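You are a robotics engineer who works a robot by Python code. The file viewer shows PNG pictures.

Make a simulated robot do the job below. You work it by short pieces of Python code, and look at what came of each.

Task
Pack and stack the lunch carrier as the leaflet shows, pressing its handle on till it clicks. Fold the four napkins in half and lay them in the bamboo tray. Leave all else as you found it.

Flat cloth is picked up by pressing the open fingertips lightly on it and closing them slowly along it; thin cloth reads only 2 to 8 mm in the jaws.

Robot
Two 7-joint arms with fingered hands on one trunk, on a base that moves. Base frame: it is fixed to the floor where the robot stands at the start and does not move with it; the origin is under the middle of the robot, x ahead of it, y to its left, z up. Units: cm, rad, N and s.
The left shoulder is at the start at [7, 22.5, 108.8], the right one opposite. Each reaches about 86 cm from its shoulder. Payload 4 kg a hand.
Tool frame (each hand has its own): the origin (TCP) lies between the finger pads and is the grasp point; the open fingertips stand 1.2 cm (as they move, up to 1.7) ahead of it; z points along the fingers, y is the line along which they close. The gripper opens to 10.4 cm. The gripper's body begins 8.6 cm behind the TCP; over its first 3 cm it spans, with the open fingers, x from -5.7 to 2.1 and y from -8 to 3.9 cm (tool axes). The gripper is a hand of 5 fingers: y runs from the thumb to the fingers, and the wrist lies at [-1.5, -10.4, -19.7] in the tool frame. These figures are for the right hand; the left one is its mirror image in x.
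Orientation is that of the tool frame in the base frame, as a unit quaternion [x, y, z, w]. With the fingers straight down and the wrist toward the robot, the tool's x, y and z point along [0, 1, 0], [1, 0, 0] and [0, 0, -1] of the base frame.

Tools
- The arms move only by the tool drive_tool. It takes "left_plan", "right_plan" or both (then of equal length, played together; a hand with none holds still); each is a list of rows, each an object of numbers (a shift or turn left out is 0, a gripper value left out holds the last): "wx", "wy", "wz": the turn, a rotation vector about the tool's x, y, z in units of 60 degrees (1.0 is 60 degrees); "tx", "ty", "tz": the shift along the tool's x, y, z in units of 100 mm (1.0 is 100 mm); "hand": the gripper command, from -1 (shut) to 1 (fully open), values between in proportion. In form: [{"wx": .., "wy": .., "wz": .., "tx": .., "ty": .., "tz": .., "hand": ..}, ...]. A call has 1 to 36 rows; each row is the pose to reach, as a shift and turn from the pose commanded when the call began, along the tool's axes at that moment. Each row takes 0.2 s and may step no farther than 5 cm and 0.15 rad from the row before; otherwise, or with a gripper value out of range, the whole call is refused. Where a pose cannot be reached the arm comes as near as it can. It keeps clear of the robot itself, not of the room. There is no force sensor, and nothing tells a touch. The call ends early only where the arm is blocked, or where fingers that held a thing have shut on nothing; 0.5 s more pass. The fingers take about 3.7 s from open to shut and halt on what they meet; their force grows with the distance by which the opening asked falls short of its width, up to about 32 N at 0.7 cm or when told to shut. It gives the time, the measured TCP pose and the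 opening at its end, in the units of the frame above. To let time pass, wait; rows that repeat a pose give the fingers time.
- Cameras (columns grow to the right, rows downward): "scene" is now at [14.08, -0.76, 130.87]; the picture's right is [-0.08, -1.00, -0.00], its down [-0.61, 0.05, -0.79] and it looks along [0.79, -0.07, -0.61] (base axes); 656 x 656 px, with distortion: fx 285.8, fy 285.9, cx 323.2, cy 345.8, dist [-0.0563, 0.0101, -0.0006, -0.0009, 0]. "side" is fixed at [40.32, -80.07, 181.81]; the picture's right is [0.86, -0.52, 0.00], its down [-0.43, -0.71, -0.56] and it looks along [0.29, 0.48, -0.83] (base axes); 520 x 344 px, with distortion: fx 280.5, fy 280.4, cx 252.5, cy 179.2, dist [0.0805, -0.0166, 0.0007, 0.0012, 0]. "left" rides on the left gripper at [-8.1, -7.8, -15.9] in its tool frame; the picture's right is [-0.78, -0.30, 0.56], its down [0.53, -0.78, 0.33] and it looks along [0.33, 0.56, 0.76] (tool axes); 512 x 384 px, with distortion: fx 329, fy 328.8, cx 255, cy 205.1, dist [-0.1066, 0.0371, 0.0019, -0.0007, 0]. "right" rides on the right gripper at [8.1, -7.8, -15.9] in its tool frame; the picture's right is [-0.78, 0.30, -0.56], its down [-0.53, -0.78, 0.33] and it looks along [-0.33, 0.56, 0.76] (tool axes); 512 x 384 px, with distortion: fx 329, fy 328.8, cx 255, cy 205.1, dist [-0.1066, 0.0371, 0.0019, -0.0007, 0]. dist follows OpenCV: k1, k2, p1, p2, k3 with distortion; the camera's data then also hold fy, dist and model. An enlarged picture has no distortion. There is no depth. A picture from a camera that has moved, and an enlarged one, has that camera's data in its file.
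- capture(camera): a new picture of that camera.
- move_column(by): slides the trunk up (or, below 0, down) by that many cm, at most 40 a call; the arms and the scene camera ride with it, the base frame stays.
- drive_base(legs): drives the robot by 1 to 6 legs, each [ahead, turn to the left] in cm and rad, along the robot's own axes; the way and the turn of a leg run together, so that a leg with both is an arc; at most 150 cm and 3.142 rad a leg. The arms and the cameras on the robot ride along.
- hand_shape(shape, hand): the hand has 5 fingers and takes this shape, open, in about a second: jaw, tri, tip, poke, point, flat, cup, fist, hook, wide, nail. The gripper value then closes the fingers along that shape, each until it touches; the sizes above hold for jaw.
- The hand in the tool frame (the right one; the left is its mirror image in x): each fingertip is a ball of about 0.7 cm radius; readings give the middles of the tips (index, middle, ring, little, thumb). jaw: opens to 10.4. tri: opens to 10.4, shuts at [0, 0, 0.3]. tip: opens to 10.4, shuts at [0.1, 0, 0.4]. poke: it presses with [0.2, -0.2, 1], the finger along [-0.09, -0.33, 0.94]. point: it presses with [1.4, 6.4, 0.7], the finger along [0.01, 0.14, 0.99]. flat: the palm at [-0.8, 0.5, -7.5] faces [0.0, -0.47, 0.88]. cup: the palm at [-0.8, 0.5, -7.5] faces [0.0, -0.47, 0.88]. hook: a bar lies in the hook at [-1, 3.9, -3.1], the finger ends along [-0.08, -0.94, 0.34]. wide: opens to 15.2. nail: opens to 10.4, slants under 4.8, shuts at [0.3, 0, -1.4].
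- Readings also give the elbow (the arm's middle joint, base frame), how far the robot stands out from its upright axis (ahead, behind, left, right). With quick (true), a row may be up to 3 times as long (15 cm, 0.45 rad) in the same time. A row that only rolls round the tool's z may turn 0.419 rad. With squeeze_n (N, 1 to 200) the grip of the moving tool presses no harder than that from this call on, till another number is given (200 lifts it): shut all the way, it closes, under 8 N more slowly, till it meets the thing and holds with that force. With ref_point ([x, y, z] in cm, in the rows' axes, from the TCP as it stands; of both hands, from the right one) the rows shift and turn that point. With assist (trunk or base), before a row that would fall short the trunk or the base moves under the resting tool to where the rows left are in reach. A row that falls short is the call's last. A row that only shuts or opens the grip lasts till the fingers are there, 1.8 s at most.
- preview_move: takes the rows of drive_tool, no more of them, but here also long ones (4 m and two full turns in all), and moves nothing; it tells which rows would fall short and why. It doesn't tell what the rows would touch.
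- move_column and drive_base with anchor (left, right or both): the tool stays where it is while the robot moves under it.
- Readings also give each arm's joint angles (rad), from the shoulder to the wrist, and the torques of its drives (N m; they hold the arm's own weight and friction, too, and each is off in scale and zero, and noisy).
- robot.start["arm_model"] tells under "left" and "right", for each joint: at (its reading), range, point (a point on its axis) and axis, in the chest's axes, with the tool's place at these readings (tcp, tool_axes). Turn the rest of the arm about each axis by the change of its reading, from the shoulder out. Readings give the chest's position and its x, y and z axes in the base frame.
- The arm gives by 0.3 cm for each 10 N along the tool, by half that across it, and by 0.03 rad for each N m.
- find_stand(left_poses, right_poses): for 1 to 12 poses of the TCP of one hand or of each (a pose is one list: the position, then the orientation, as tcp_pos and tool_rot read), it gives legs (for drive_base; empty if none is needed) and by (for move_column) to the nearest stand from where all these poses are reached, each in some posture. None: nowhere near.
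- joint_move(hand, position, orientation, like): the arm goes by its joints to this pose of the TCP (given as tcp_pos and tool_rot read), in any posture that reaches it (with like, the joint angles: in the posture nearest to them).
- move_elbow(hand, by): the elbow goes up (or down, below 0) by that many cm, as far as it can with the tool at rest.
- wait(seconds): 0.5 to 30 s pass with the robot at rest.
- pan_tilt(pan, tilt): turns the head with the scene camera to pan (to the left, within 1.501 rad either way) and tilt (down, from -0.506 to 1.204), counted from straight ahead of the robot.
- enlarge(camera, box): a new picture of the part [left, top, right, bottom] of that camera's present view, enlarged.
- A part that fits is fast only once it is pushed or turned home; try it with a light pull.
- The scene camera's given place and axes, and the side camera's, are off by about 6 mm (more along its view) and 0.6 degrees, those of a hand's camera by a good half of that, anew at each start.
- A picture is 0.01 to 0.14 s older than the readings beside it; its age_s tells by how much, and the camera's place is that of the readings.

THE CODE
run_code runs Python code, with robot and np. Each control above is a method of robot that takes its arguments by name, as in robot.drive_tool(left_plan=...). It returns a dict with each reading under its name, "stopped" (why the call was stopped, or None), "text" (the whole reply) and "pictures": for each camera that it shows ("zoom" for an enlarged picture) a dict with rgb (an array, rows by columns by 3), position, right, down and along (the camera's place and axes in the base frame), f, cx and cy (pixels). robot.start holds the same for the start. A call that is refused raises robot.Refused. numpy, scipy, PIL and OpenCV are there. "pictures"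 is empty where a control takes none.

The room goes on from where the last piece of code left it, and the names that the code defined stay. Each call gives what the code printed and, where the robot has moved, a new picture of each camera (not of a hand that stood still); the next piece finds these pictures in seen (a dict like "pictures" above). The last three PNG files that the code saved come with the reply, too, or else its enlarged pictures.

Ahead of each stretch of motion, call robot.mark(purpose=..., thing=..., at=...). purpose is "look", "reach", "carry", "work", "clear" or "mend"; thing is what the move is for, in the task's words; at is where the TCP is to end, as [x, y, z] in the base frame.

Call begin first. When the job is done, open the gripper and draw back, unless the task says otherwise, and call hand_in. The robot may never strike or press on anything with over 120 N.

Request:
begin()

```text
The code runs in /workdir/runs/start0.
t: 0.0
left_tcp_pos: [56.76, 11.29, 100.74]
left_tool_rot: [0.707, 0.707, 0.0, 0.0]
left_opening: 10.37
left_shape: jaw
left_fingertips: [[-0.58, 5.8, 0.26], [1.13, 5.9, 0.37], [2.81, 6.03, 0.04], [4.29, 5.63, -1.88], [-0.03, -5.9, 0.13]]
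left_joint angles: [1.553, 0.597, -1.18, 1.834, 1.047, -1.684, 1.098]
left_joint torques: [19.19, 2.52, 8.29, 0.6, -1.24, 0.61, 0.26]
left_elbow: [35.3, 39.5, 109.1]
right_tcp_pos: [42.86, -28.5, 100.07]
right_tool_rot: [0.708, 0.706, -0.001, -0.001]
right_opening: 10.37
right_shape: jaw
right_fingertips: [[0.56, 5.8, 0.27], [-1.08, 5.88, 0.39], [-2.83, 5.89, 0.02], [-4.31, 5.76, -1.88], [0.04, -5.91, 0.27]]
right_joint angles: [1.14, 1.255, -0.635, 2.34, 1.288, -1.681, 0.927]
right_joint torques: [8.79, 3.87, 4.84, -0.88, -0.49, 0.42, -0.07]
right_elbow: [18.0, -53.5, 105.5]
trunk travel left (down, up): [-58.3, 35.7]
robot x, y, heading: [0.14, -0.12, 0.001]
stands out: [64.0, 27.0, 47.0, 61.0]
chest position: [0.02, -0.01, 108.79]
chest axes: [[1.0, 0.0, -0.0002], [0.0, 1.0, 0.0001], [0.0002, -0.0001, 1.0]]
head pan, tilt: [-0.084, 0.661]
at 0 s; pictures: scene, right, left, side
```

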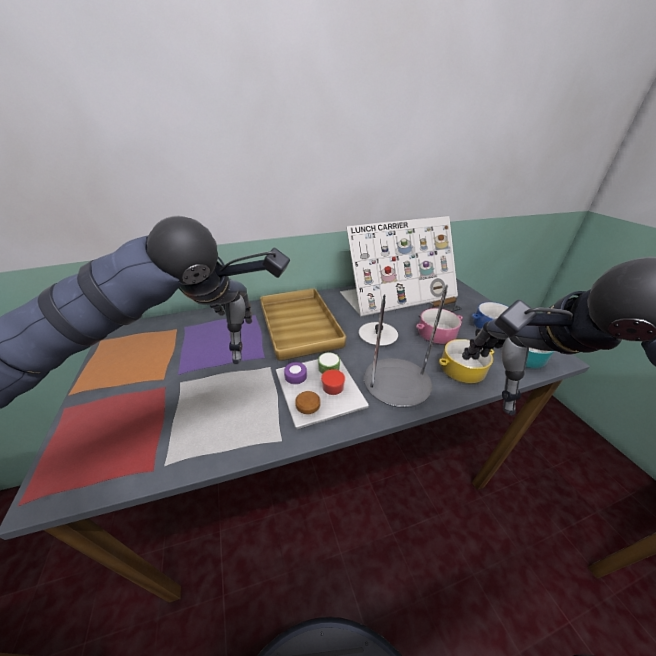

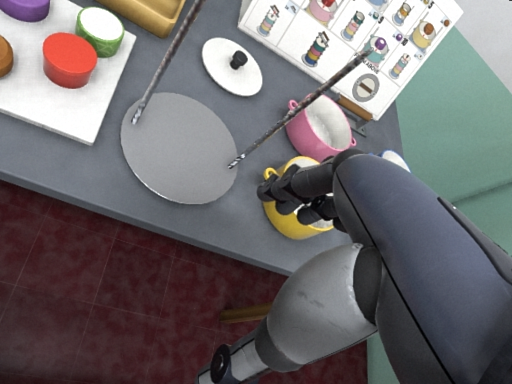

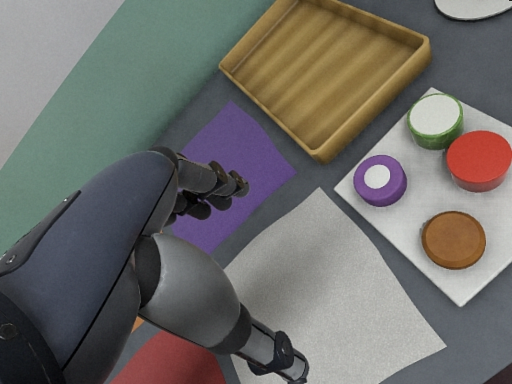

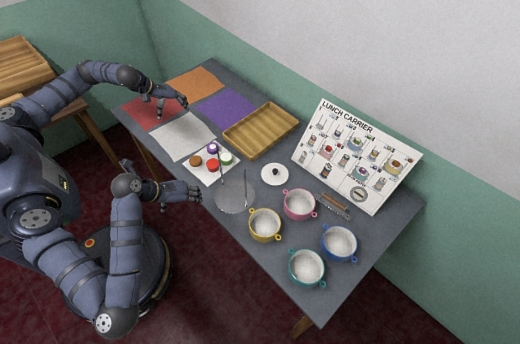

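```python
from PIL import Image
def save(p,name,scale=1):
    im=Image.fromarray(p['rgb'])
    if scale!=1: im=im.resize((int(im.width*scale),int(im.height*scale)),Image.LANCZOS)
    im.save(name)
r=robot.enlarge(camera='scene',box=[340,205,470,325])
print(r['text'])
print({k:(v if k!='rgb' else v.shape) for k,v in r['pictures']['zoom'].items()})
save(r['pictures']['zoom'],'a.png')
r=robot.enlarge(camera='side',box=[285,90,430,225])
save(r['pictures']['zoom'],'b.png')
print(robot.start.keys())
print(robot.start['arm_model'])
```

```text
4.88 times; it has an f, cx and cy of its own
{'position': array([ 14.08,  -0.76, 130.87]), 'right': array([-8.340e-02, -9.965e-01, -1.000e-04]), 'down': array([-0.6126,  0.0513, -0.7887]), 'along': array([ 0.786 , -0.0657, -0.6147]), 'f': 1396.1, 'cx': -82.4, 'cy': 732.1, 'age_s': 0.109, 'rgb': (656, 656, 3)}
dict_keys(['stopped', 'text', 't', 'left_tcp_pos', 'left_tool_rot', 'left_opening', 'left_shape', 'left_fingertips', 'left_joint angles', 'left_joint torques', 'left_elbow', 'right_tcp_pos', 'right_tool_rot', 'right_opening', 'right_shape', 'right_fingertips', 'right_joint angles', 'right_joint torques', 'right_elbow', 'trunk travel left (down, up)', 'robot x, y, heading', 'stands out', 'chest position', 'chest axes', 'head pan, tilt', 'pictures', 'arm_model'])
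{'left': {'at': [1.55352, 0.59743, -1.18019, 1.83399, 1.04737, -1.68389, 1.09851], 'range': [[-1.15192, 2.96706], [-0.40143, 2.56563], [-2.56563, 2.56563], [0.03491, 2.51327], [-2.86234, 2.86234], [-2.00713, 2.00713], [-3.00197, 3.00197]], 'point': [[6.98, 15.51, 0.01], [6.98, 22.51, 0.01], [15.17, 28.08, -0.13], [35.32, 39.54, 0.28], [40.1, 31.46, 4.05], [46.28, 12.81, 11.69], [49.59, 12.81, 7.3]], 'axis': [[0.0, -1.0, 0.0001], [0.0171, 0.0001, 0.9999], [-0.8267, -0.5625, 0.0142], [0.1983, -0.3148, -0.9282], [-0.2933, 0.8846, -0.3627], [-0.7108, -0.4555, -0.536], [-0.6021, 0.0002, 0.7984]], 'slides': [False, False, False, False, False, False, False], 'tcp': [56.73, 11.3, -8.03], 'tool_axes': [[-0.0004, 1.0, -0.0005], [1.0, 0.0004, 0.0004], [0.0004, -0.0005, -1.0]]}, 'right': {'at': [1.13953, 1.25419, -0.63582, 2.34031, 1.2884, -1.68005, 0.9266], 'range': [[-1.15192, 2.96706], [-0.40143, 2.56563], [-2.56563, 2.56563], [0.03491, 2.51327], [-2.86234, 2.86234], [-2.00713, 2.00713], [-3.00197, 3.00197]], 'point': [[6.98, -15.49, 0.01], [6.98, -22.49, 0.01], [9.78, -31.9, -1.28], [18.02, -53.48, -3.29], [23.7, -46.71, 1.63], [32.4, -29.97, 11.04], [35.71, -29.98, 6.64]], 'axis': [[0.0, -1.0, 0.0001], [-0.4179, -0.0001, -0.9085], [0.2829, -0.9503, -0.1301], [-0.4464, -0.2505, 0.8591], [0.4129, 0.7941, 0.446], [0.6381, -0.6016, 0.4805], [0.6011, -0.0008, -0.7992]], 'slides': [False, False, False, False, False, False, False], 'tcp': [42.83, -28.48, -8.7], 'tool_axes': [[0.0016, 1.0, 0.0002], [1.0, -0.0016, -0.0009], [-0.0009, 0.0002, -1.0]]}}
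at 0 s; pictures: a.png, b.png
```

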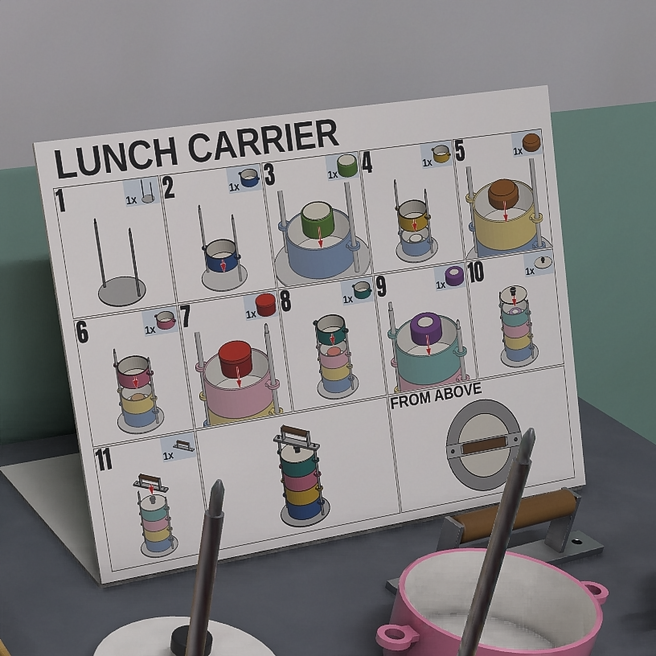

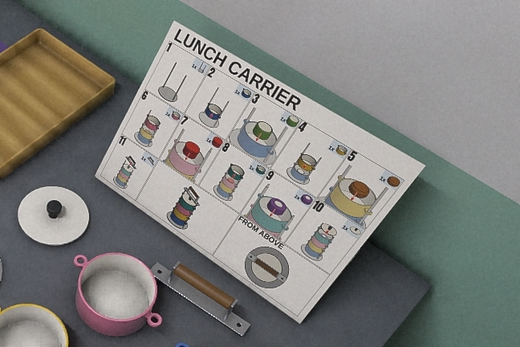

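```python
Z={}
def zoom(cam,box,name,key=None,scale=1):
    r=robot.enlarge(camera=cam,box=list(map(int,box)))
    p=r['pictures']['zoom']
    save(p,name,scale)
    Z[key or name]=p
    return p
zoom('scene',[345,225,405,285],'a.png',scale=1.5)
zoom('scene',[395,220,460,285],'b.png',scale=1.5)
zoom('scene',[355,265,425,335],'c.png',scale=1.5)
```

```text
at 0 s; pictures: a.png, b.png, c.png
```

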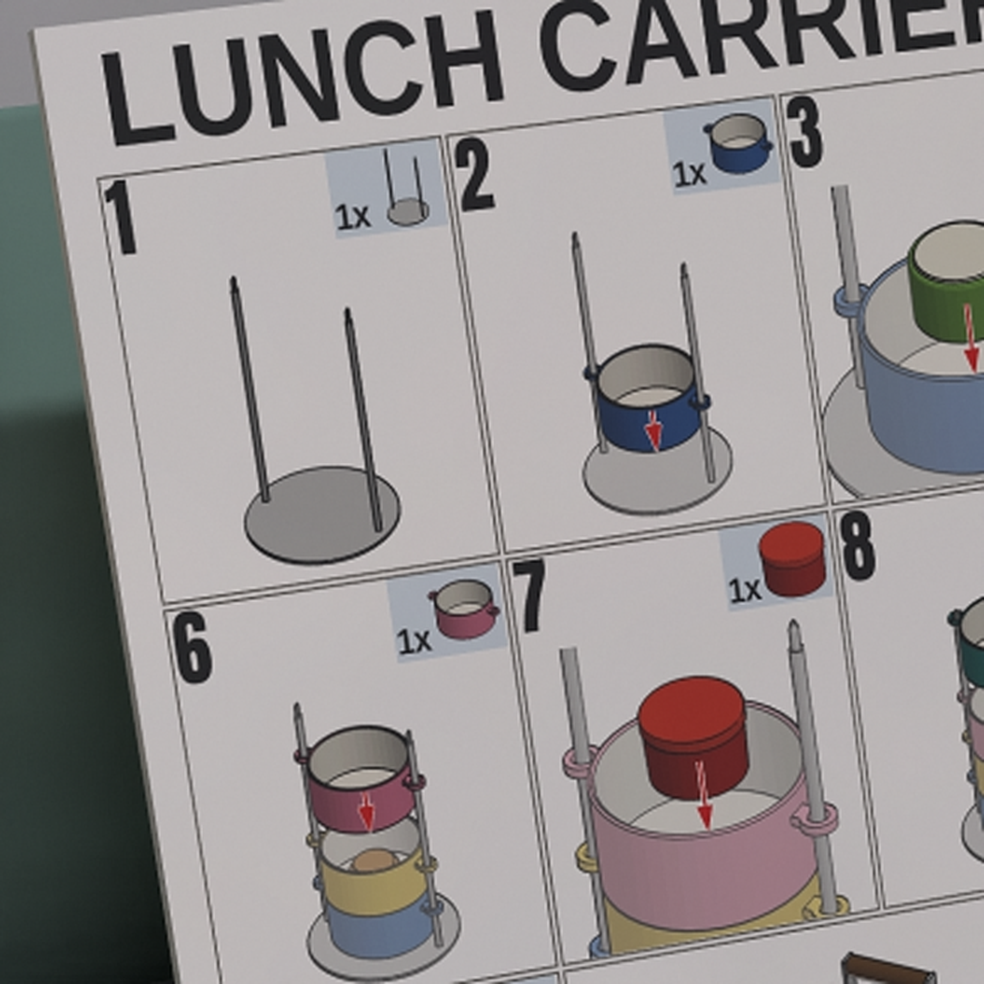

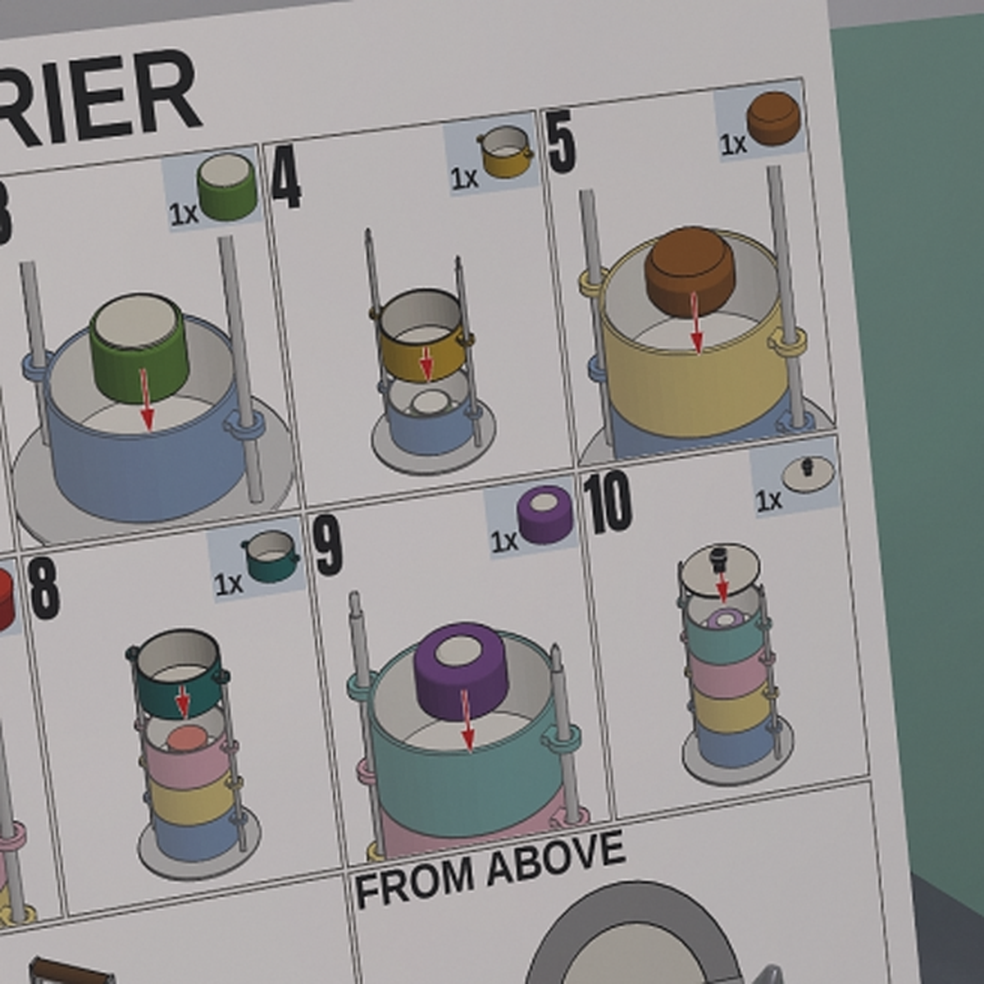

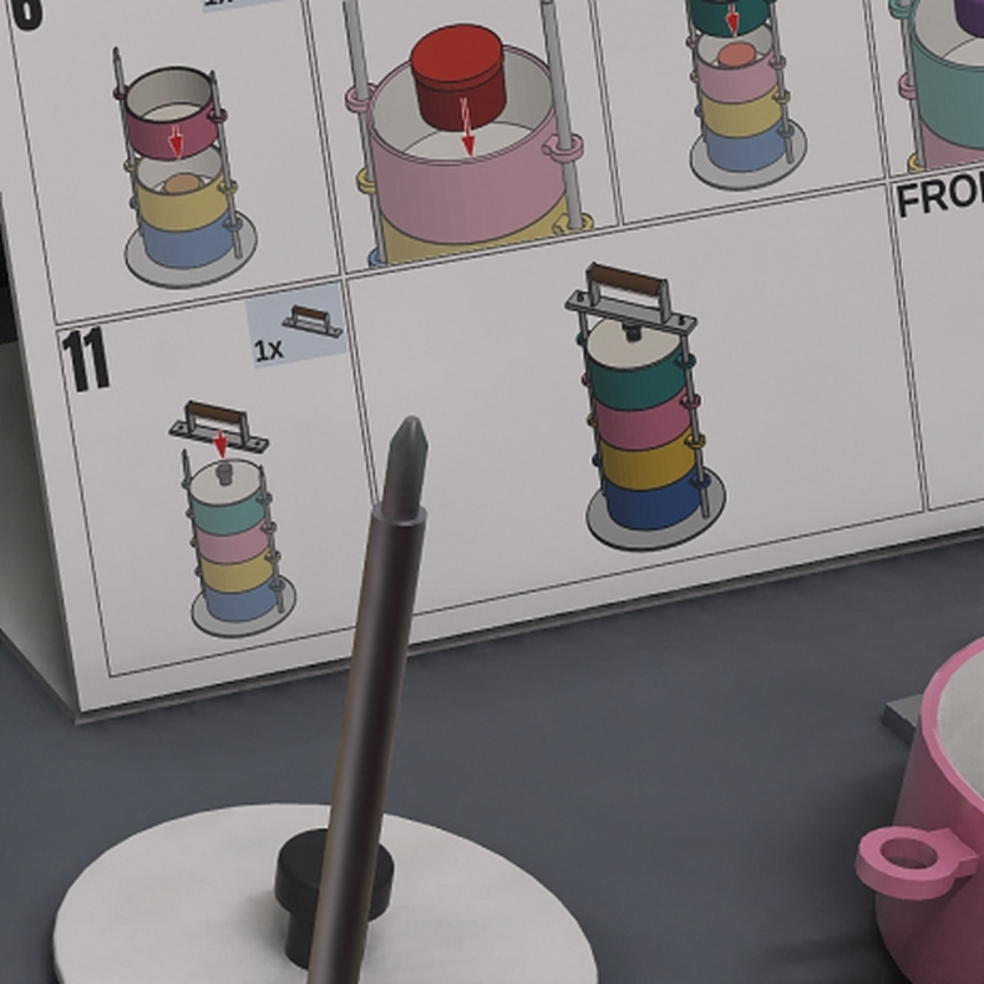

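```python
p=zoom('scene',[350,270,490,410],'a.png','sc1',scale=1.5)
p=zoom('side',[195,140,375,300],'b.png','sd1',scale=2)
p=zoom('scene',[440,270,580,410],'c.png','sc2',scale=1.5)
for k in Z: print(k,{a:b for a,b in Z[k].items() if a!='rgb'},Z[k]['rgb'].shape)
for k,v in robot.start['pictures'].items(): print(k,{a:b for a,b in v.items() if a!='rgb'})
```

```text
a.png {'position': array([ 14.08,  -0.76, 130.87]), 'right': array([-8.340e-02, -9.965e-01, -1.000e-04]), 'down': array([-0.6126,  0.0513, -0.7887]), 'along': array([ 0.786 , -0.0657, -0.6147]), 'f': 3046.2, 'cx': -230.9, 'cy': 1305.0, 'age_s': 0.109} (656, 656, 3)
b.png {'position': array([ 14.08,  -0.76, 130.87]), 'right': array([-8.340e-02, -9.965e-01, -1.000e-04]), 'down': array([-0.6126,  0.0513, -0.7887]), 'along': array([ 0.786 , -0.0657, -0.6147]), 'f': 2759.9, 'cx': -698.1, 'cy': 1244.5, 'age_s': 0.109} (656, 656, 3)
c.png {'position': array([ 14.08,  -0.76, 130.87]), 'right': array([-8.340e-02, -9.965e-01, -1.000e-04]), 'down': array([-0.6126,  0.0513, -0.7887]), 'along': array([ 0.786 , -0.0657, -0.6147]), 'f': 2630.8, 'cx': -293.2, 'cy': 753.9, 'age_s': 0.109} (656, 656, 3)
sc1 {'position': array([ 14.08,  -0.76, 130.87]), 'right': array([-8.340e-02, -9.965e-01, -1.000e-04]), 'down': array([-0.6126,  0.0513, -0.7887]), 'along': array([ 0.786 , -0.0657, -0.6147]), 'f': 1301.9, 'cx': -122.4, 'cy': 354.7, 'age_s': 0.109} (656, 656, 3)
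sd1 {'position': array([ 40.32, -80.07, 181.81]), 'right': array([ 0.856 , -0.5169,  0.    ]), 'down': array([-0.4291, -0.7106, -0.5576]), 'along': array([ 0.2882,  0.4773, -0.8301]), 'f': 615.2, 'cx': 190.6, 'cy': 85.7, 'age_s': 0.131} (347, 520, 3)
sc2 {'position': array([ 14.08,  -0.76, 130.87]), 'right': array([-8.340e-02, -9.965e-01, -1.000e-04]), 'down': array([-0.6126,  0.0513, -0.7887]), 'along': array([ 0.786 , -0.0657, -0.6147]), 'f': 1237.5, 'cx': -511.1, 'cy': 353.5, 'age_s': 0.109} (656, 656, 3)
scene {'position': array([ 14.08,  -0.76, 130.87]), 'right': array([-8.340e-02, -9.965e-01, -1.000e-04]), 'down': array([-0.6126,  0.0513, -0.7887]), 'along': array([ 0.786 , -0.0657, -0.6147]), 'f': 285.8, 'cx': 323.2, 'cy': 345.8, 'fy': 285.9, 'dist': array([-0.0563,  0.0101, -0.0006, -0.0009,  0.    ]), 'model': 'radial', 'age_s': 0.109}
right {'position': array([ 35.06, -20.45, 115.86]), 'right': array([ 0.295 , -0.7763,  0.557 ]), 'down': array([-0.7772, -0.5341, -0.3329]), 'along': array([ 0.5559, -0.3346, -0.7609]), 'f': 329.0, 'cx': 255.0, 'cy': 205.1, 'fy': 328.8, 'dist': array([-0.1066,  0.0371,  0.0019, -0.0007,  0.    ]), 'model': 'radial', 'age_s': 0.13}
left {'position': array([ 48.85,   3.19, 116.62]), 'right': array([-0.2943, -0.7767, -0.5568]), 'down': array([-0.7769,  0.5338, -0.334 ]), 'along': array([ 0.5566,  0.3343, -0.7605]), 'f': 329.0, 'cx': 255.0, 'cy': 205.1, 'fy': 328.8, 'dist': array([-0.1066,  0.0371,  0.0019, -0.0007,  0.    ]), 'model': 'radial', 'age_s': 0.109}
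side {'position': array([ 40.32, -80.07, 181.81]), 'right': array([ 0.856 , -0.5169,  0.    ]), 'down': array([-0.4291, -0.7106, -0.5576]), 'along': array([ 0.2882,  0.4773, -0.8301]), 'f': 280.5, 'cx': 252.5, 'cy': 179.2, 'fy': 280.4, 'dist': array([ 0.0805, -0.0166,  0.0007,  0.0012,  0.    ]), 'model': 'radial', 'age_s': 0.131}
at 0 s; pictures: a.png, b.png, c.png
```

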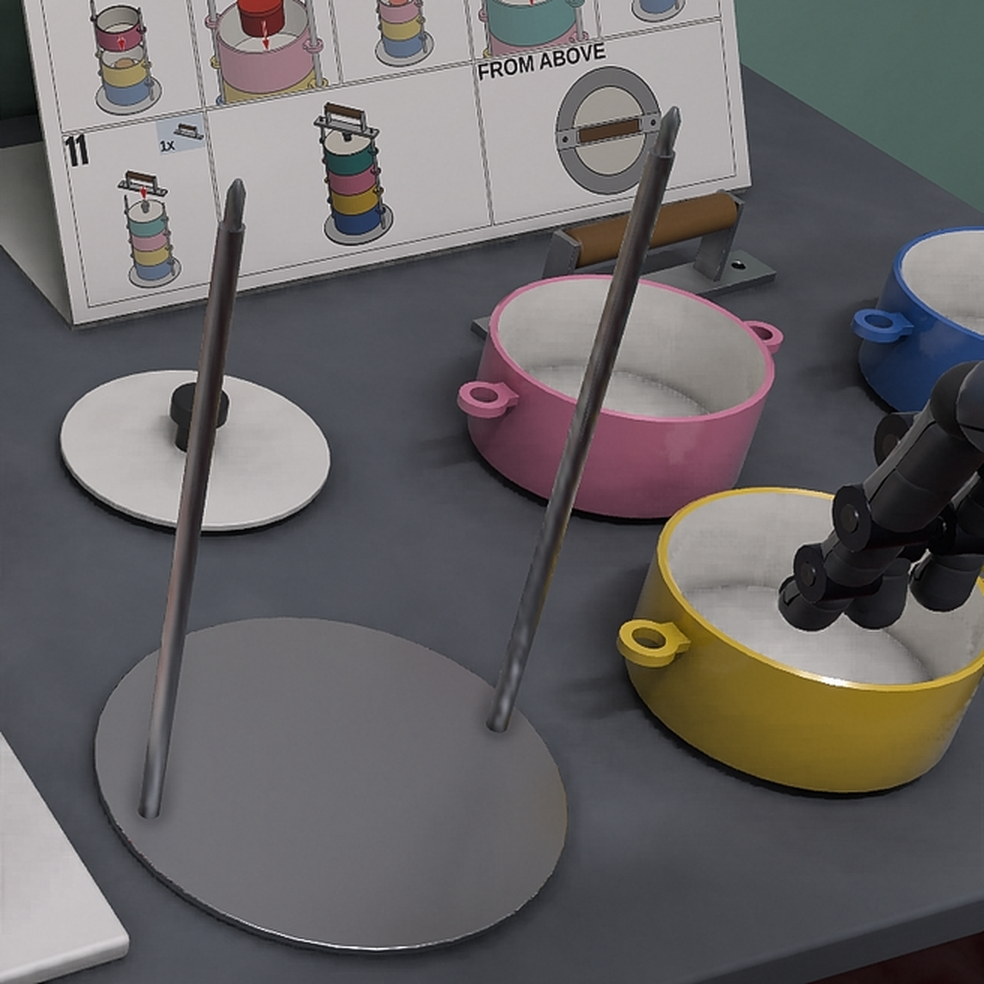

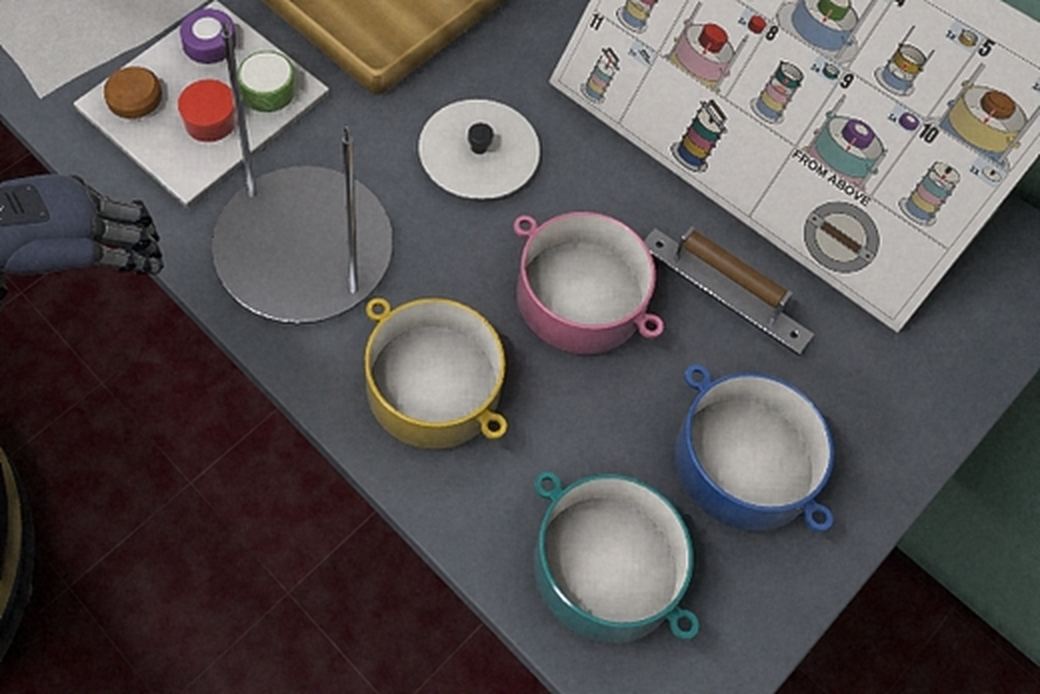

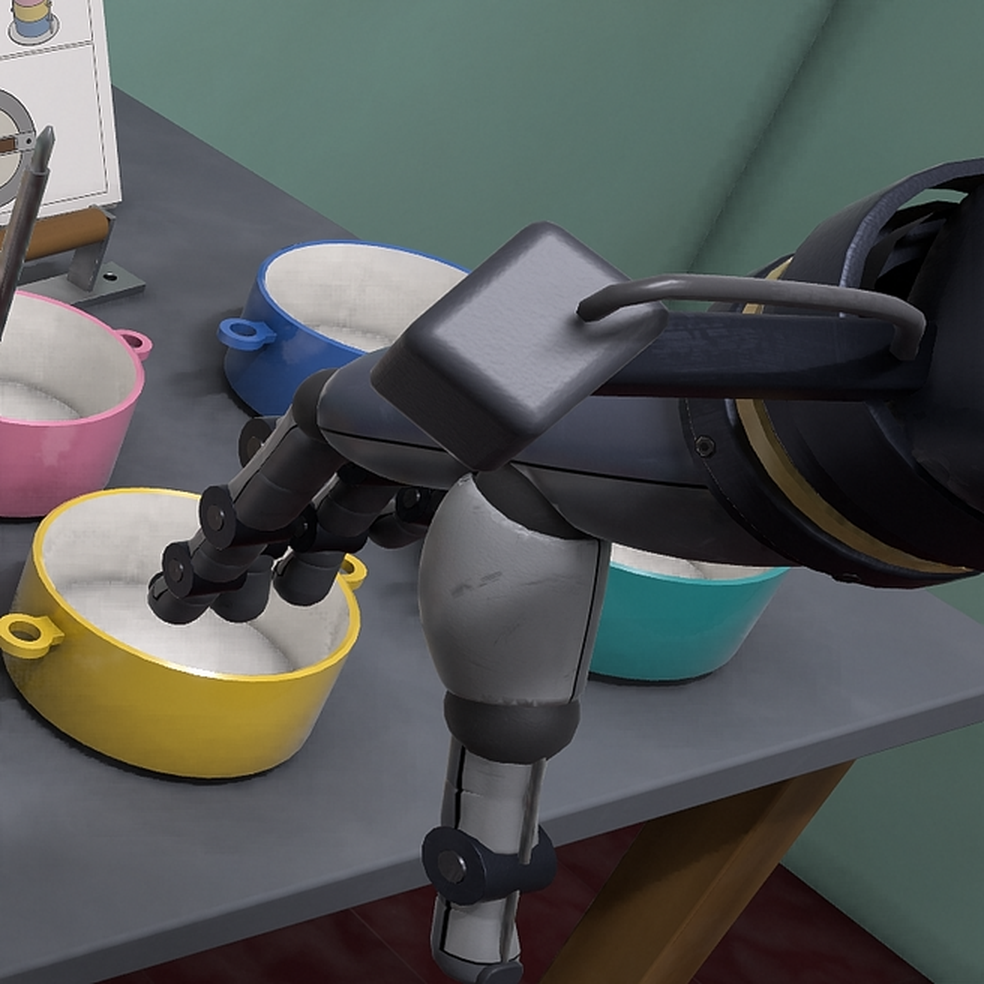

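```python
import cv2
from scipy.spatial.transform import Rotation as Rot
from scipy.optimize import least_squares
np.set_printoptions(precision=3,suppress=True,linewidth=160)
def Rcam(p):
    R=np.array([p['right'],p['down'],p['along']],float)
    U,_,Vt=np.linalg.svd(R); return U@Vt
def ray(p,u,v):
    if 'dist' in p and p['dist'] is not None:
        K=np.array([[p['f'],0,p['cx']],[0,p.get('fy',p['f']),p['cy']],[0,0,1.]])
        xy=cv2.undistortPointsIter(np.array([[[u,v]]],float),K,np.array(p['dist'],float),None,None,(3,100,1e-9))[0,0]
    else: xy=np.array([(u-p['cx'])/p['f'],(v-p['cy'])/p['f']])
    d=Rcam(p).T@np.array([xy[0],xy[1],1.]); return np.array(p['position'],float),d/np.linalg.norm(d)
def proj(p,X):
    X=np.atleast_2d(np.array(X,float)); c=(X-p['position'])@Rcam(p).T
    x=c[:,0]/c[:,2]; y=c[:,1]/c[:,2]
    if 'dist' in p and p['dist'] is not None:
        k1,k2,p1,p2,k3=p['dist']; r2=x*x+y*y; g=1+k1*r2+k2*r2**2+k3*r2**3
        x,y=x*g+2*p1*x*y+p2*(r2+2*x*x), y*g+p1*(r2+2*y*y)+2*p2*x*y
    return np.c_[p['f']*x+p['cx'],p.get('fy',p['f'])*y+p['cy']]
def tri(*rays):
    A=np.zeros((3,3));b=np.zeros(3)
    for o,d in rays:
        M=np.eye(3)-np.outer(d,d);A+=M;b+=M@o
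    X=np.linalg.solve(A,b)
    return X,[round(float(np.linalg.norm(np.cross(X-o,d))),2) for o,d in rays]
def onz(r,z):
    o,d=r; return o+d*(z-o[2])/d[2]
def rs(key,u,v,s=1):
    p=Z[key] if isinstance(key,str) else key
    return ray(p,(u+.5)/s-.5,(v+.5)/s-.5)
S0=robot.start['pictures']
pts={'rodL_top':((236,180),(227,27)),'rodR_top':((674,108),(346,128)),'rodL_bot':((149,813),(252,193)),'rodR_bot':((498,726),(353,290)),
'yel_lugL':((648,637),(378,307)),'pink_lugL':((483,392),(525,225)),'pink_lugR':((764,329),(651,324)),'blue_lugL':((877,319),(697,376)),'knob':((198,395),(481,133)),'hholeR':((738,264),(794,334)),'leafL':((73,324),(551,82)),'leafR':((751,187),(898,330)),'plate':((129,940),(187,200))}
for k,(a,b) in pts.items(): print(k,*tri(rs('sc1',*a,1.5),rs('sd1',*b,2)))
zoom('right',[100,0,400,260],'a.png','r1',scale=2)
zoom('scene',[250,280,390,440],'b.png','sc3',scale=1.5)
zoom('side',[110,55,305,200],'c.png','sd2',scale=2)
```

```text
rodL_top [ 63.584 -16.901 104.421] [0.19, 0.19]
rodR_top [ 66.593 -31.099 104.741] [0.29, 0.29]
rodL_bot [ 63.298 -16.825  79.008] [0.45, 0.45]
rodR_bot [ 66.513 -31.258  78.989] [0.27, 0.27]
yel_lugL [ 66.422 -35.98   83.288] [0.31, 0.31]
pink_lugL [ 82.753 -35.652  83.262] [0.21, 0.21]
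pink_lugR [ 86.301 -50.018  83.544] [0.22, 0.22]
blue_lugL [ 86.859 -55.876  83.294] [0.07, 0.07]
knob [ 85.793 -23.869  81.754] [0.23, 0.23]
hholeR [ 99.134 -56.228  79.132] [0.11, 0.11]
leafL [ 97.178 -20.518  78.699] [0.31, 0.31]
leafR [107.616 -60.935  79.027] [0.21, 0.21]
plate [ 57.203 -14.656  79.518] [0.58, 0.58]
at 0 s; pictures: a.png, b.png, c.png
```

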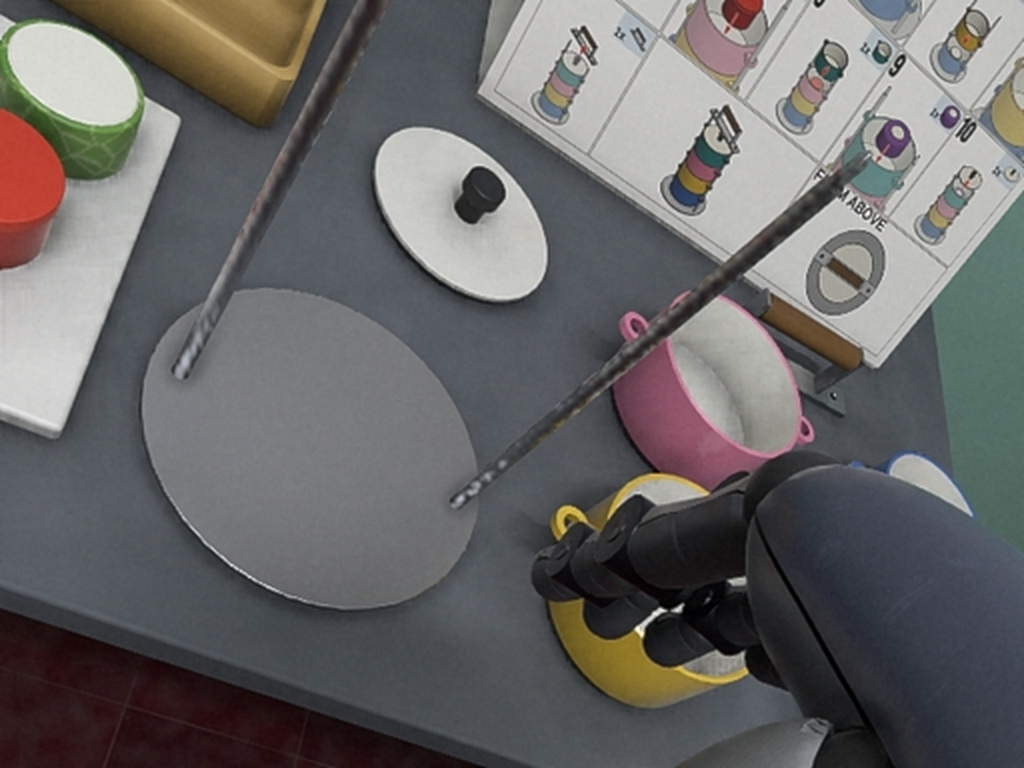

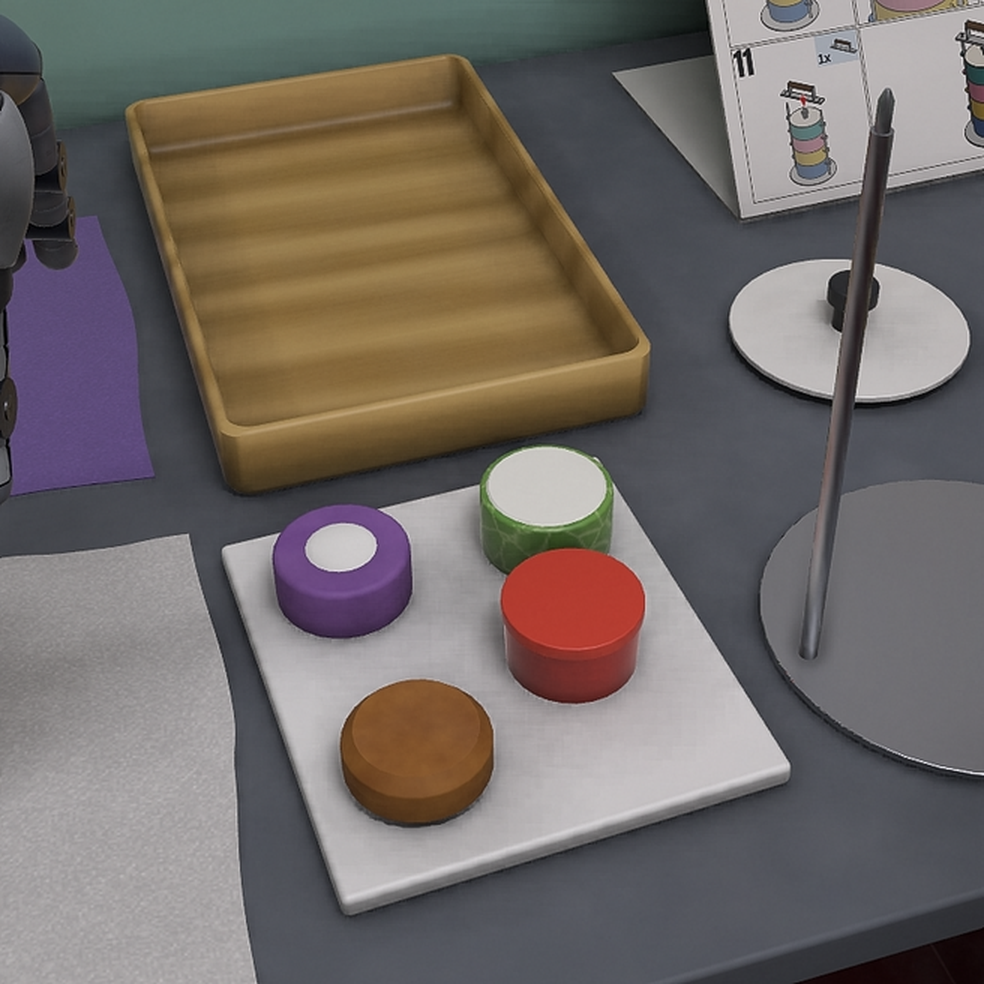

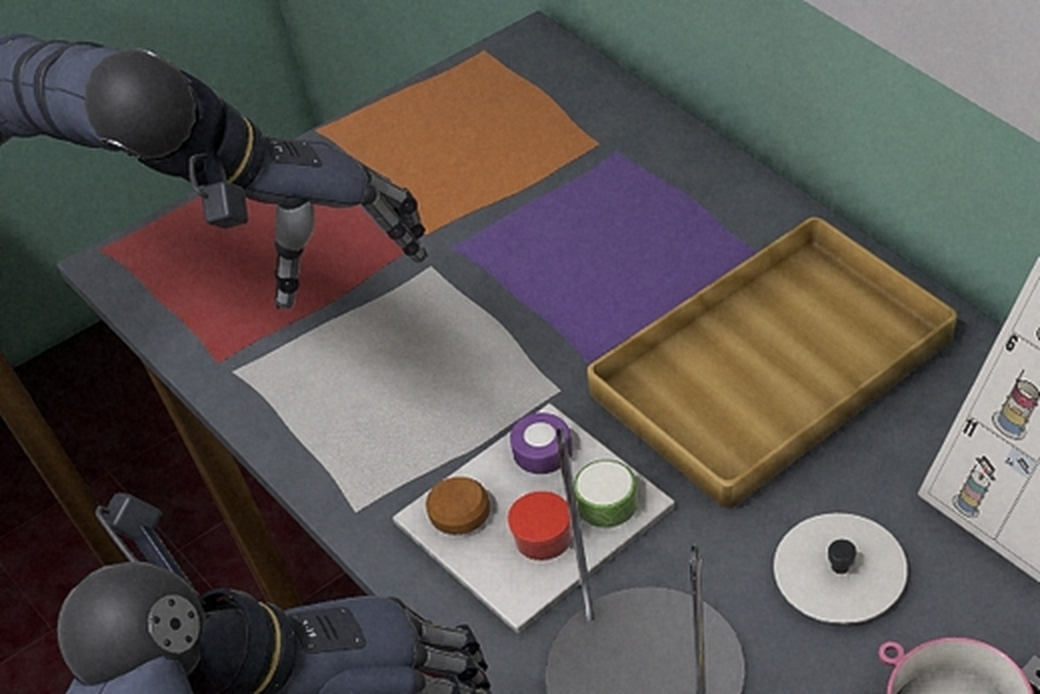

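```python
zoom('scene',[0,290,300,560],'a.png','sc4',scale=1.5)
zoom('left',[200,0,512,330],'b.png','l1',scale=2)
zoom('side',[0,0,260,344],'c.png','sd3',scale=2)
sc=S0['scene']; sd=S0['side']
for n,(u,v) in {'FL':(0,535),'FR':(588,366)}.items(): print(n,onz(ray(sc,u,v),78.6))
for n,(u,v) in {'FL':(111,108),'FR':(322,329),'BR':(428,201),'BL':(212,58)}.items(): print(n,onz(ray(sd,u,v),78.6))
print('base edge',onz(ray(sc,328,618),25),onz(ray(sc,328,618),30))
print('legs',onz(ray(sc,175,600),0),onz(ray(sc,478,488),0),onz(ray(sc,598,575),0))
```

```text
FL [34.073 51.7   78.6  ]
FR [ 65.221 -80.737  78.6  ]
FL [36.132 55.705 78.6  ]
FR [ 65.312 -81.652  78.6  ]
BR [132.14  -67.067  78.6  ]
BL [101.124  68.66   78.6  ]
base edge [27.036 -3.241 25.   ] [26.424 -3.124 30.   ]
legs [38.818 50.1    0.   ] [ 68.593 -77.341   0.   ] [  31.182 -107.261    0.   ]
at 0 s; pictures: a.png, b.png, c.png
```

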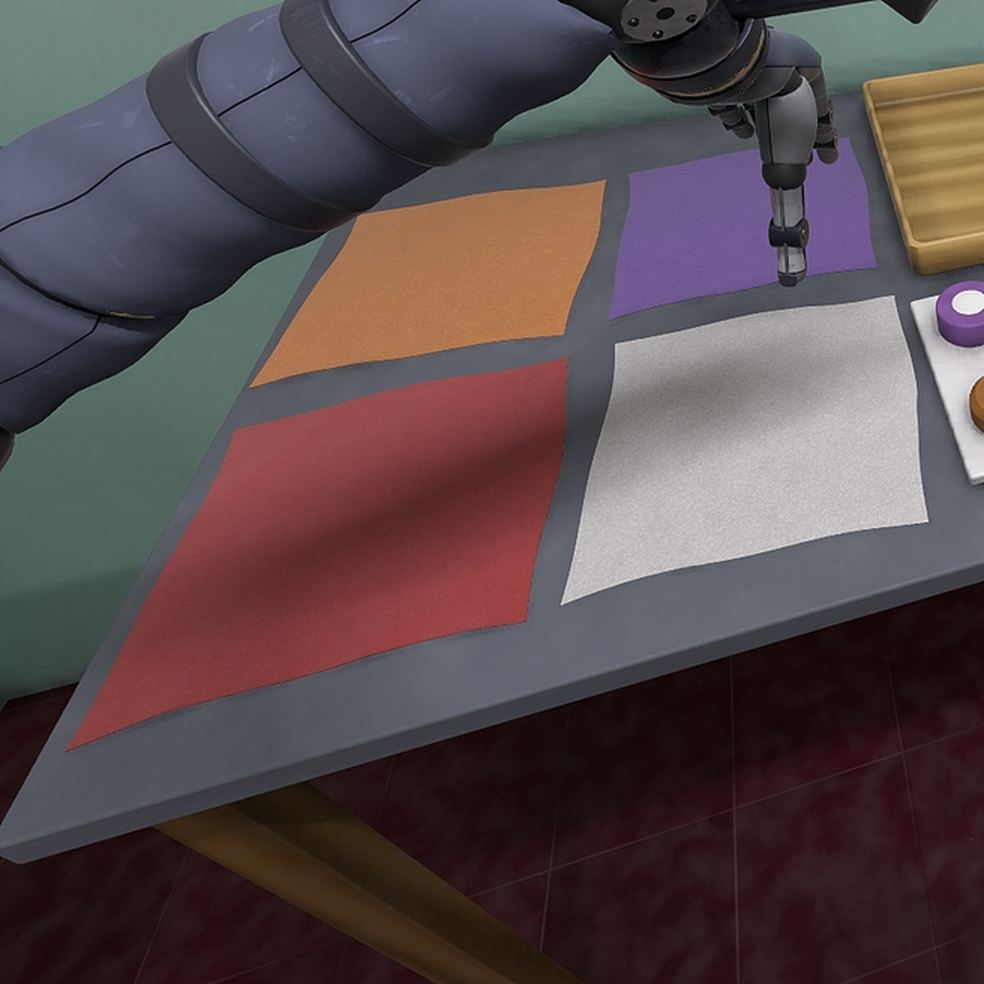

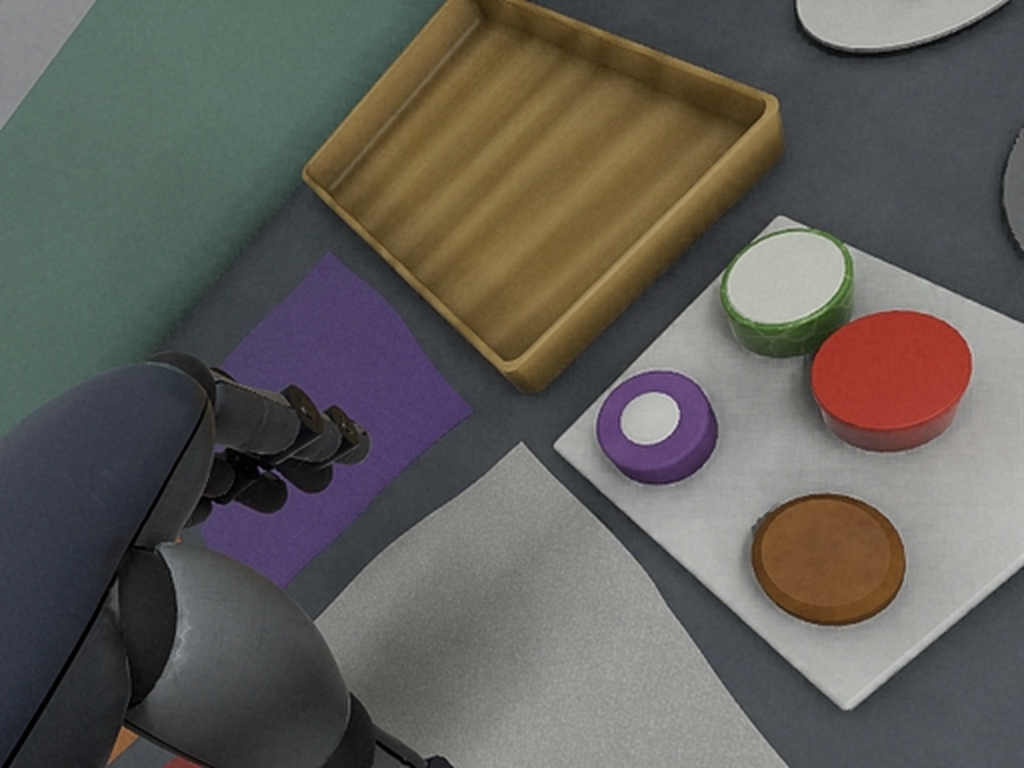

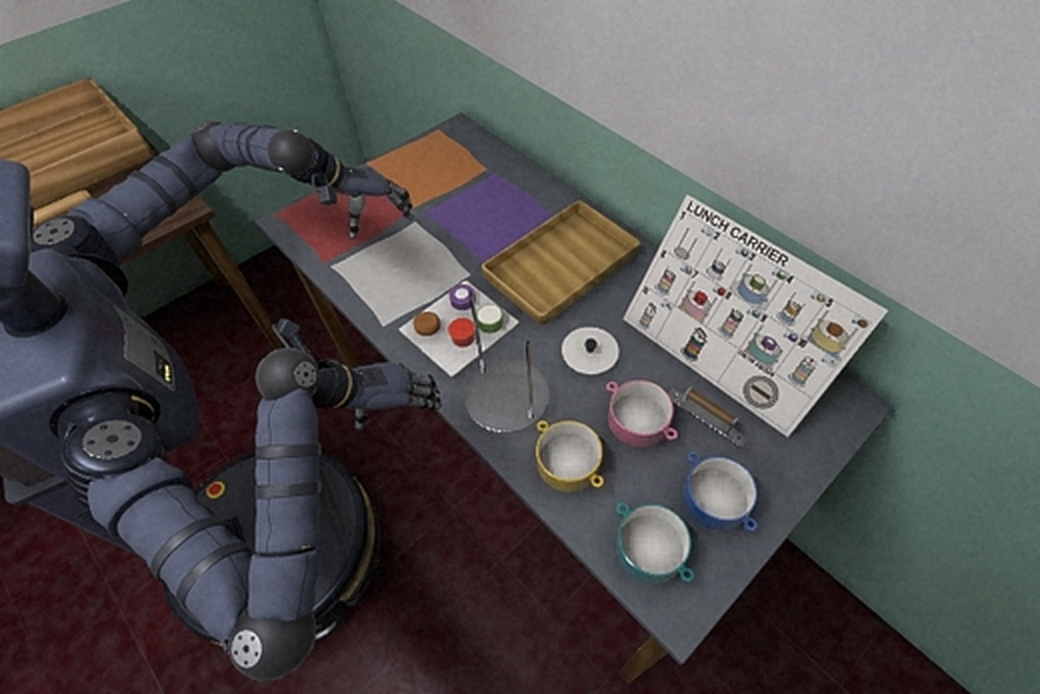

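```python
obs={
'rodL_top':[('sc1',236,180,1.5),('sd1',227,27,2),('sc3',888,89,1.5),('sd2',560,430,2)],
'rodR_top':[('sc1',674,108,1.5),('sd1',346,128,2),('r1',869,154,2)],
'rodL_bot':[('sc1',149,812,1.5),('sd1',252,193,2),('r1',182,372,2)],
'rodR_bot':[('sc1',498,725,1.5),('sd1',353,290,2),('r1',457,501,2)],
'yel_lugL':[('sc1',648,637,1.5),('sd1',378,307,2),('r1',570,519,2)],
'pink_lugL':[('sc1',483,392,1.5),('sd1',525,225,2),('r1',634,324,2)],
'pink_lugR':[('sc1',764,329,1.5),('sd1',651,324,2),('r1',806,428,2)],
'blue_lugL':[('sc1',877,319,1.5),('sd1',697,376,2)],
'knob':[('sc1',199,398,1.5),('sd1',481,133,2),('r1',485,184,2)],
'hholeR':[('sc1',738,264,1.5),('sd1',794,334,2),('r1',835,396,2)],
'leafL':[('sc1',73,323,1.5),('sd1',551,82,2),('r1',477,94,2)],
'leafR':[('sc1',751,186,1.5),('sd1',898,329,2),('r1',877,367,2)],
'purple':[('sc3',341,547,1.5),('sd2',539,434,2),('l1',650,418,2)],
'green':[('sc3',547,486,1.5),('sd2',606,485,2),('l1',787,277,2),('r1',74,75,2)],
'red':[('sc3',573,599,1.5),('sd2',539,516,2),('l1',891,371,2)],
'brown':[('sc3',416,730,1.5),('sd2',457,500,2),('l1',828,553,2)],
'W_fr':[('sc3',189,534,1.5),('sd2',560,391,2),('l1',522,442,2),('sc4',894,295,1.5)],
'W_nr':[('sc4',929,522,1.5),('sd2',356,511,2)],
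'W_nl':[('sc4',561,605,1.5),('sd2',233,372,2)],
'W_fl':[('sc4',615,343,1.5),('sd2',431,266,2)],
'P_nr':[('sc3',154,476,1.5),('l1',473,411,2),('sc4',876,266,1.5)],
'P_fr':[('sc3',96,216,1.5),('l1',329,253,2),('sc4',849,137,1.5)],
'P_nl':[('sc4',609,320,1.5),('sd2',454,248,2)],
'P_fl':[('sc4',630,172,1.5),('sd2',617,152,2)],
'O_fr':[('sc4',606,180,1.5),('sd2',599,145,2)],
'O_nl':[('sc4',249,387,1.5),('sd2',317,130,2)],
'R_nl':[('sc4',66,751,1.5),('sd2',102,249,2)],
'R_nr':[('sc4',526,622,1.5),('sd2',220,361,2)],
}
camof=lambda k:{'sc':'scene','sd':'side'}.get(k[:2]) or {'r':'right','l':'left'}[k[0]]
CAMS=['scene','side','left','right']
def corr(p,c):
    q=dict(p);R=Rcam(p)
    q['position']=np.array(p['position'])+R.T@c[:3]
    R2=Rot.from_rotvec(c[3:]).as_matrix()@R
    q['right'],q['down'],q['along']=R2
    return q
names=list(obs)
X0=np.array([tri(*[rs(*o) for o in obs[n]])[0] for n in names])
sig={'scene':(.4,.007),'side':(.4,.007),'left':(.22,.004),'right':(.22,.004)}
def res(x):
    C=x[:24].reshape(4,6);X=x[25:].reshape(-1,3);zt=x[24];out=[]
    PC={k:corr(Z[k],C[CAMS.index(camof(k))]) for k in ['sc1','sc3','sc4','sd1','sd2','l1','r1']}
    for n,Xi in zip(names,X):
        for k,u,v,s in obs[n]:
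            out+=list((proj(PC[k],Xi)[0]-np.array([(u+.5)/s-.5,(v+.5)/s-.5]))*s/1.3)
        if n[1]=='_': out.append((Xi[2]-zt)/.08)
    for c,k in zip(C,CAMS): out+=list(c[:3]/sig[k][0])+list(c[3:]/sig[k][1])
    g=lambda n:X[names.index(n)]
    out+=list((g('rodL_top')-g('rodL_bot'))[:2]/.08)+list((g('rodR_top')-g('rodR_bot'))[:2]/.08)
    out+=[(g('rodL_top')-g('rodR_top'))[2]/.03,(g('pink_lugL')-g('pink_lugR'))[2]/.03,(g('pink_lugL')-g('yel_lugL'))[2]/.03,(g('pink_lugL')-g('blue_lugL'))[2]/.03]
    return np.array(out)
sol=least_squares(res,np.r_[np.zeros(24),78.6,X0.ravel()],loss='soft_l1')
CAL={k:sol.x[:24].reshape(4,6)[i] for i,k in enumerate(CAMS)}
print(CAL,sol.x[24],np.std(sol.fun))
cov=np.linalg.inv(sol.jac.T@sol.jac);sd_=np.sqrt(np.diag(cov))
PT={n:x for n,x in zip(names,sol.x[25:].reshape(-1,3))}
for n,s in zip(names,sd_[25:].reshape(-1,3)): print(n,PT[n],s)
```

```text
{'scene': array([-0.295, -0.243, -0.522,  0.006,  0.005, -0.008]), 'side': array([-0.109, -0.065, -0.091,  0.004,  0.006,  0.004]), 'left': array([ 0.257,  0.063, -0.094, -0.   , -0.004, -0.   ]), 'right': array([-0.019, -0.19 ,  0.277, -0.004, -0.004, -0.001])} 78.36856033206811 0.6571036891440385
rodL_top [ 62.908 -16.469 104.503] [0.239 0.216 0.238]
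rodR_top [ 66.092 -30.821 104.503] [0.255 0.225 0.237]
rodL_bot [ 62.887 -16.449  78.512] [0.249 0.225 0.337]
rodR_bot [ 66.095 -30.821  78.576] [0.262 0.234 0.329]
yel_lugL [ 65.982 -35.568  82.795] [0.268 0.24  0.314]
pink_lugL [ 82.32  -35.155  82.794] [0.324 0.257 0.314]
pink_lugR [ 86.034 -49.715  82.804] [0.354 0.29  0.316]
blue_lugL [ 86.494 -55.404  82.782] [0.366 0.309 0.316]
knob [ 85.217 -23.369  81.28 ] [0.343 0.255 0.335]
hholeR [ 98.853 -55.838  78.415] [0.422 0.321 0.372]
leafL [ 96.6   -20.     78.329] [0.393 0.276 0.364]
leafR [107.366 -60.565  78.246] [0.468 0.349 0.395]
purple [67.538  2.599 81.87 ] [0.283 0.262 0.34 ]
green [69.906 -6.266 82.394] [0.279 0.246 0.318]
red [62.999 -6.584 82.416] [0.25  0.239 0.312]
brown [57.586 -0.158 81.509] [0.237 0.247 0.321]
W_fr [72.845  9.612 78.36 ] [0.314 0.293 0.362]
W_nr [49.177  5.82  78.376] [0.246 0.277 0.365]
W_nl [45.188 29.178 78.38 ] [0.263 0.384 0.372]
W_fl [68.972 33.065 78.38 ] [0.337 0.41  0.371]
P_nr [77.048 11.5   78.362] [0.355 0.306 0.373]
P_fr [100.319  16.509  78.374] [0.516 0.359 0.375]
P_nl [72.156 34.533 78.337] [0.372 0.422 0.374]
P_fl [95.395 39.518 78.384] [0.453 0.472 0.373]
O_fr [94.154 41.684 78.382] [0.45  0.481 0.373]
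O_nl [66.688 61.359 78.365] [0.374 0.581 0.375]
R_nl [38.812 54.171 78.363] [0.294 0.55  0.378]
R_nr [44.327 31.057 78.359] [0.271 0.397 0.373]
at 0 s; pictures: none, as the robot has not moved
```

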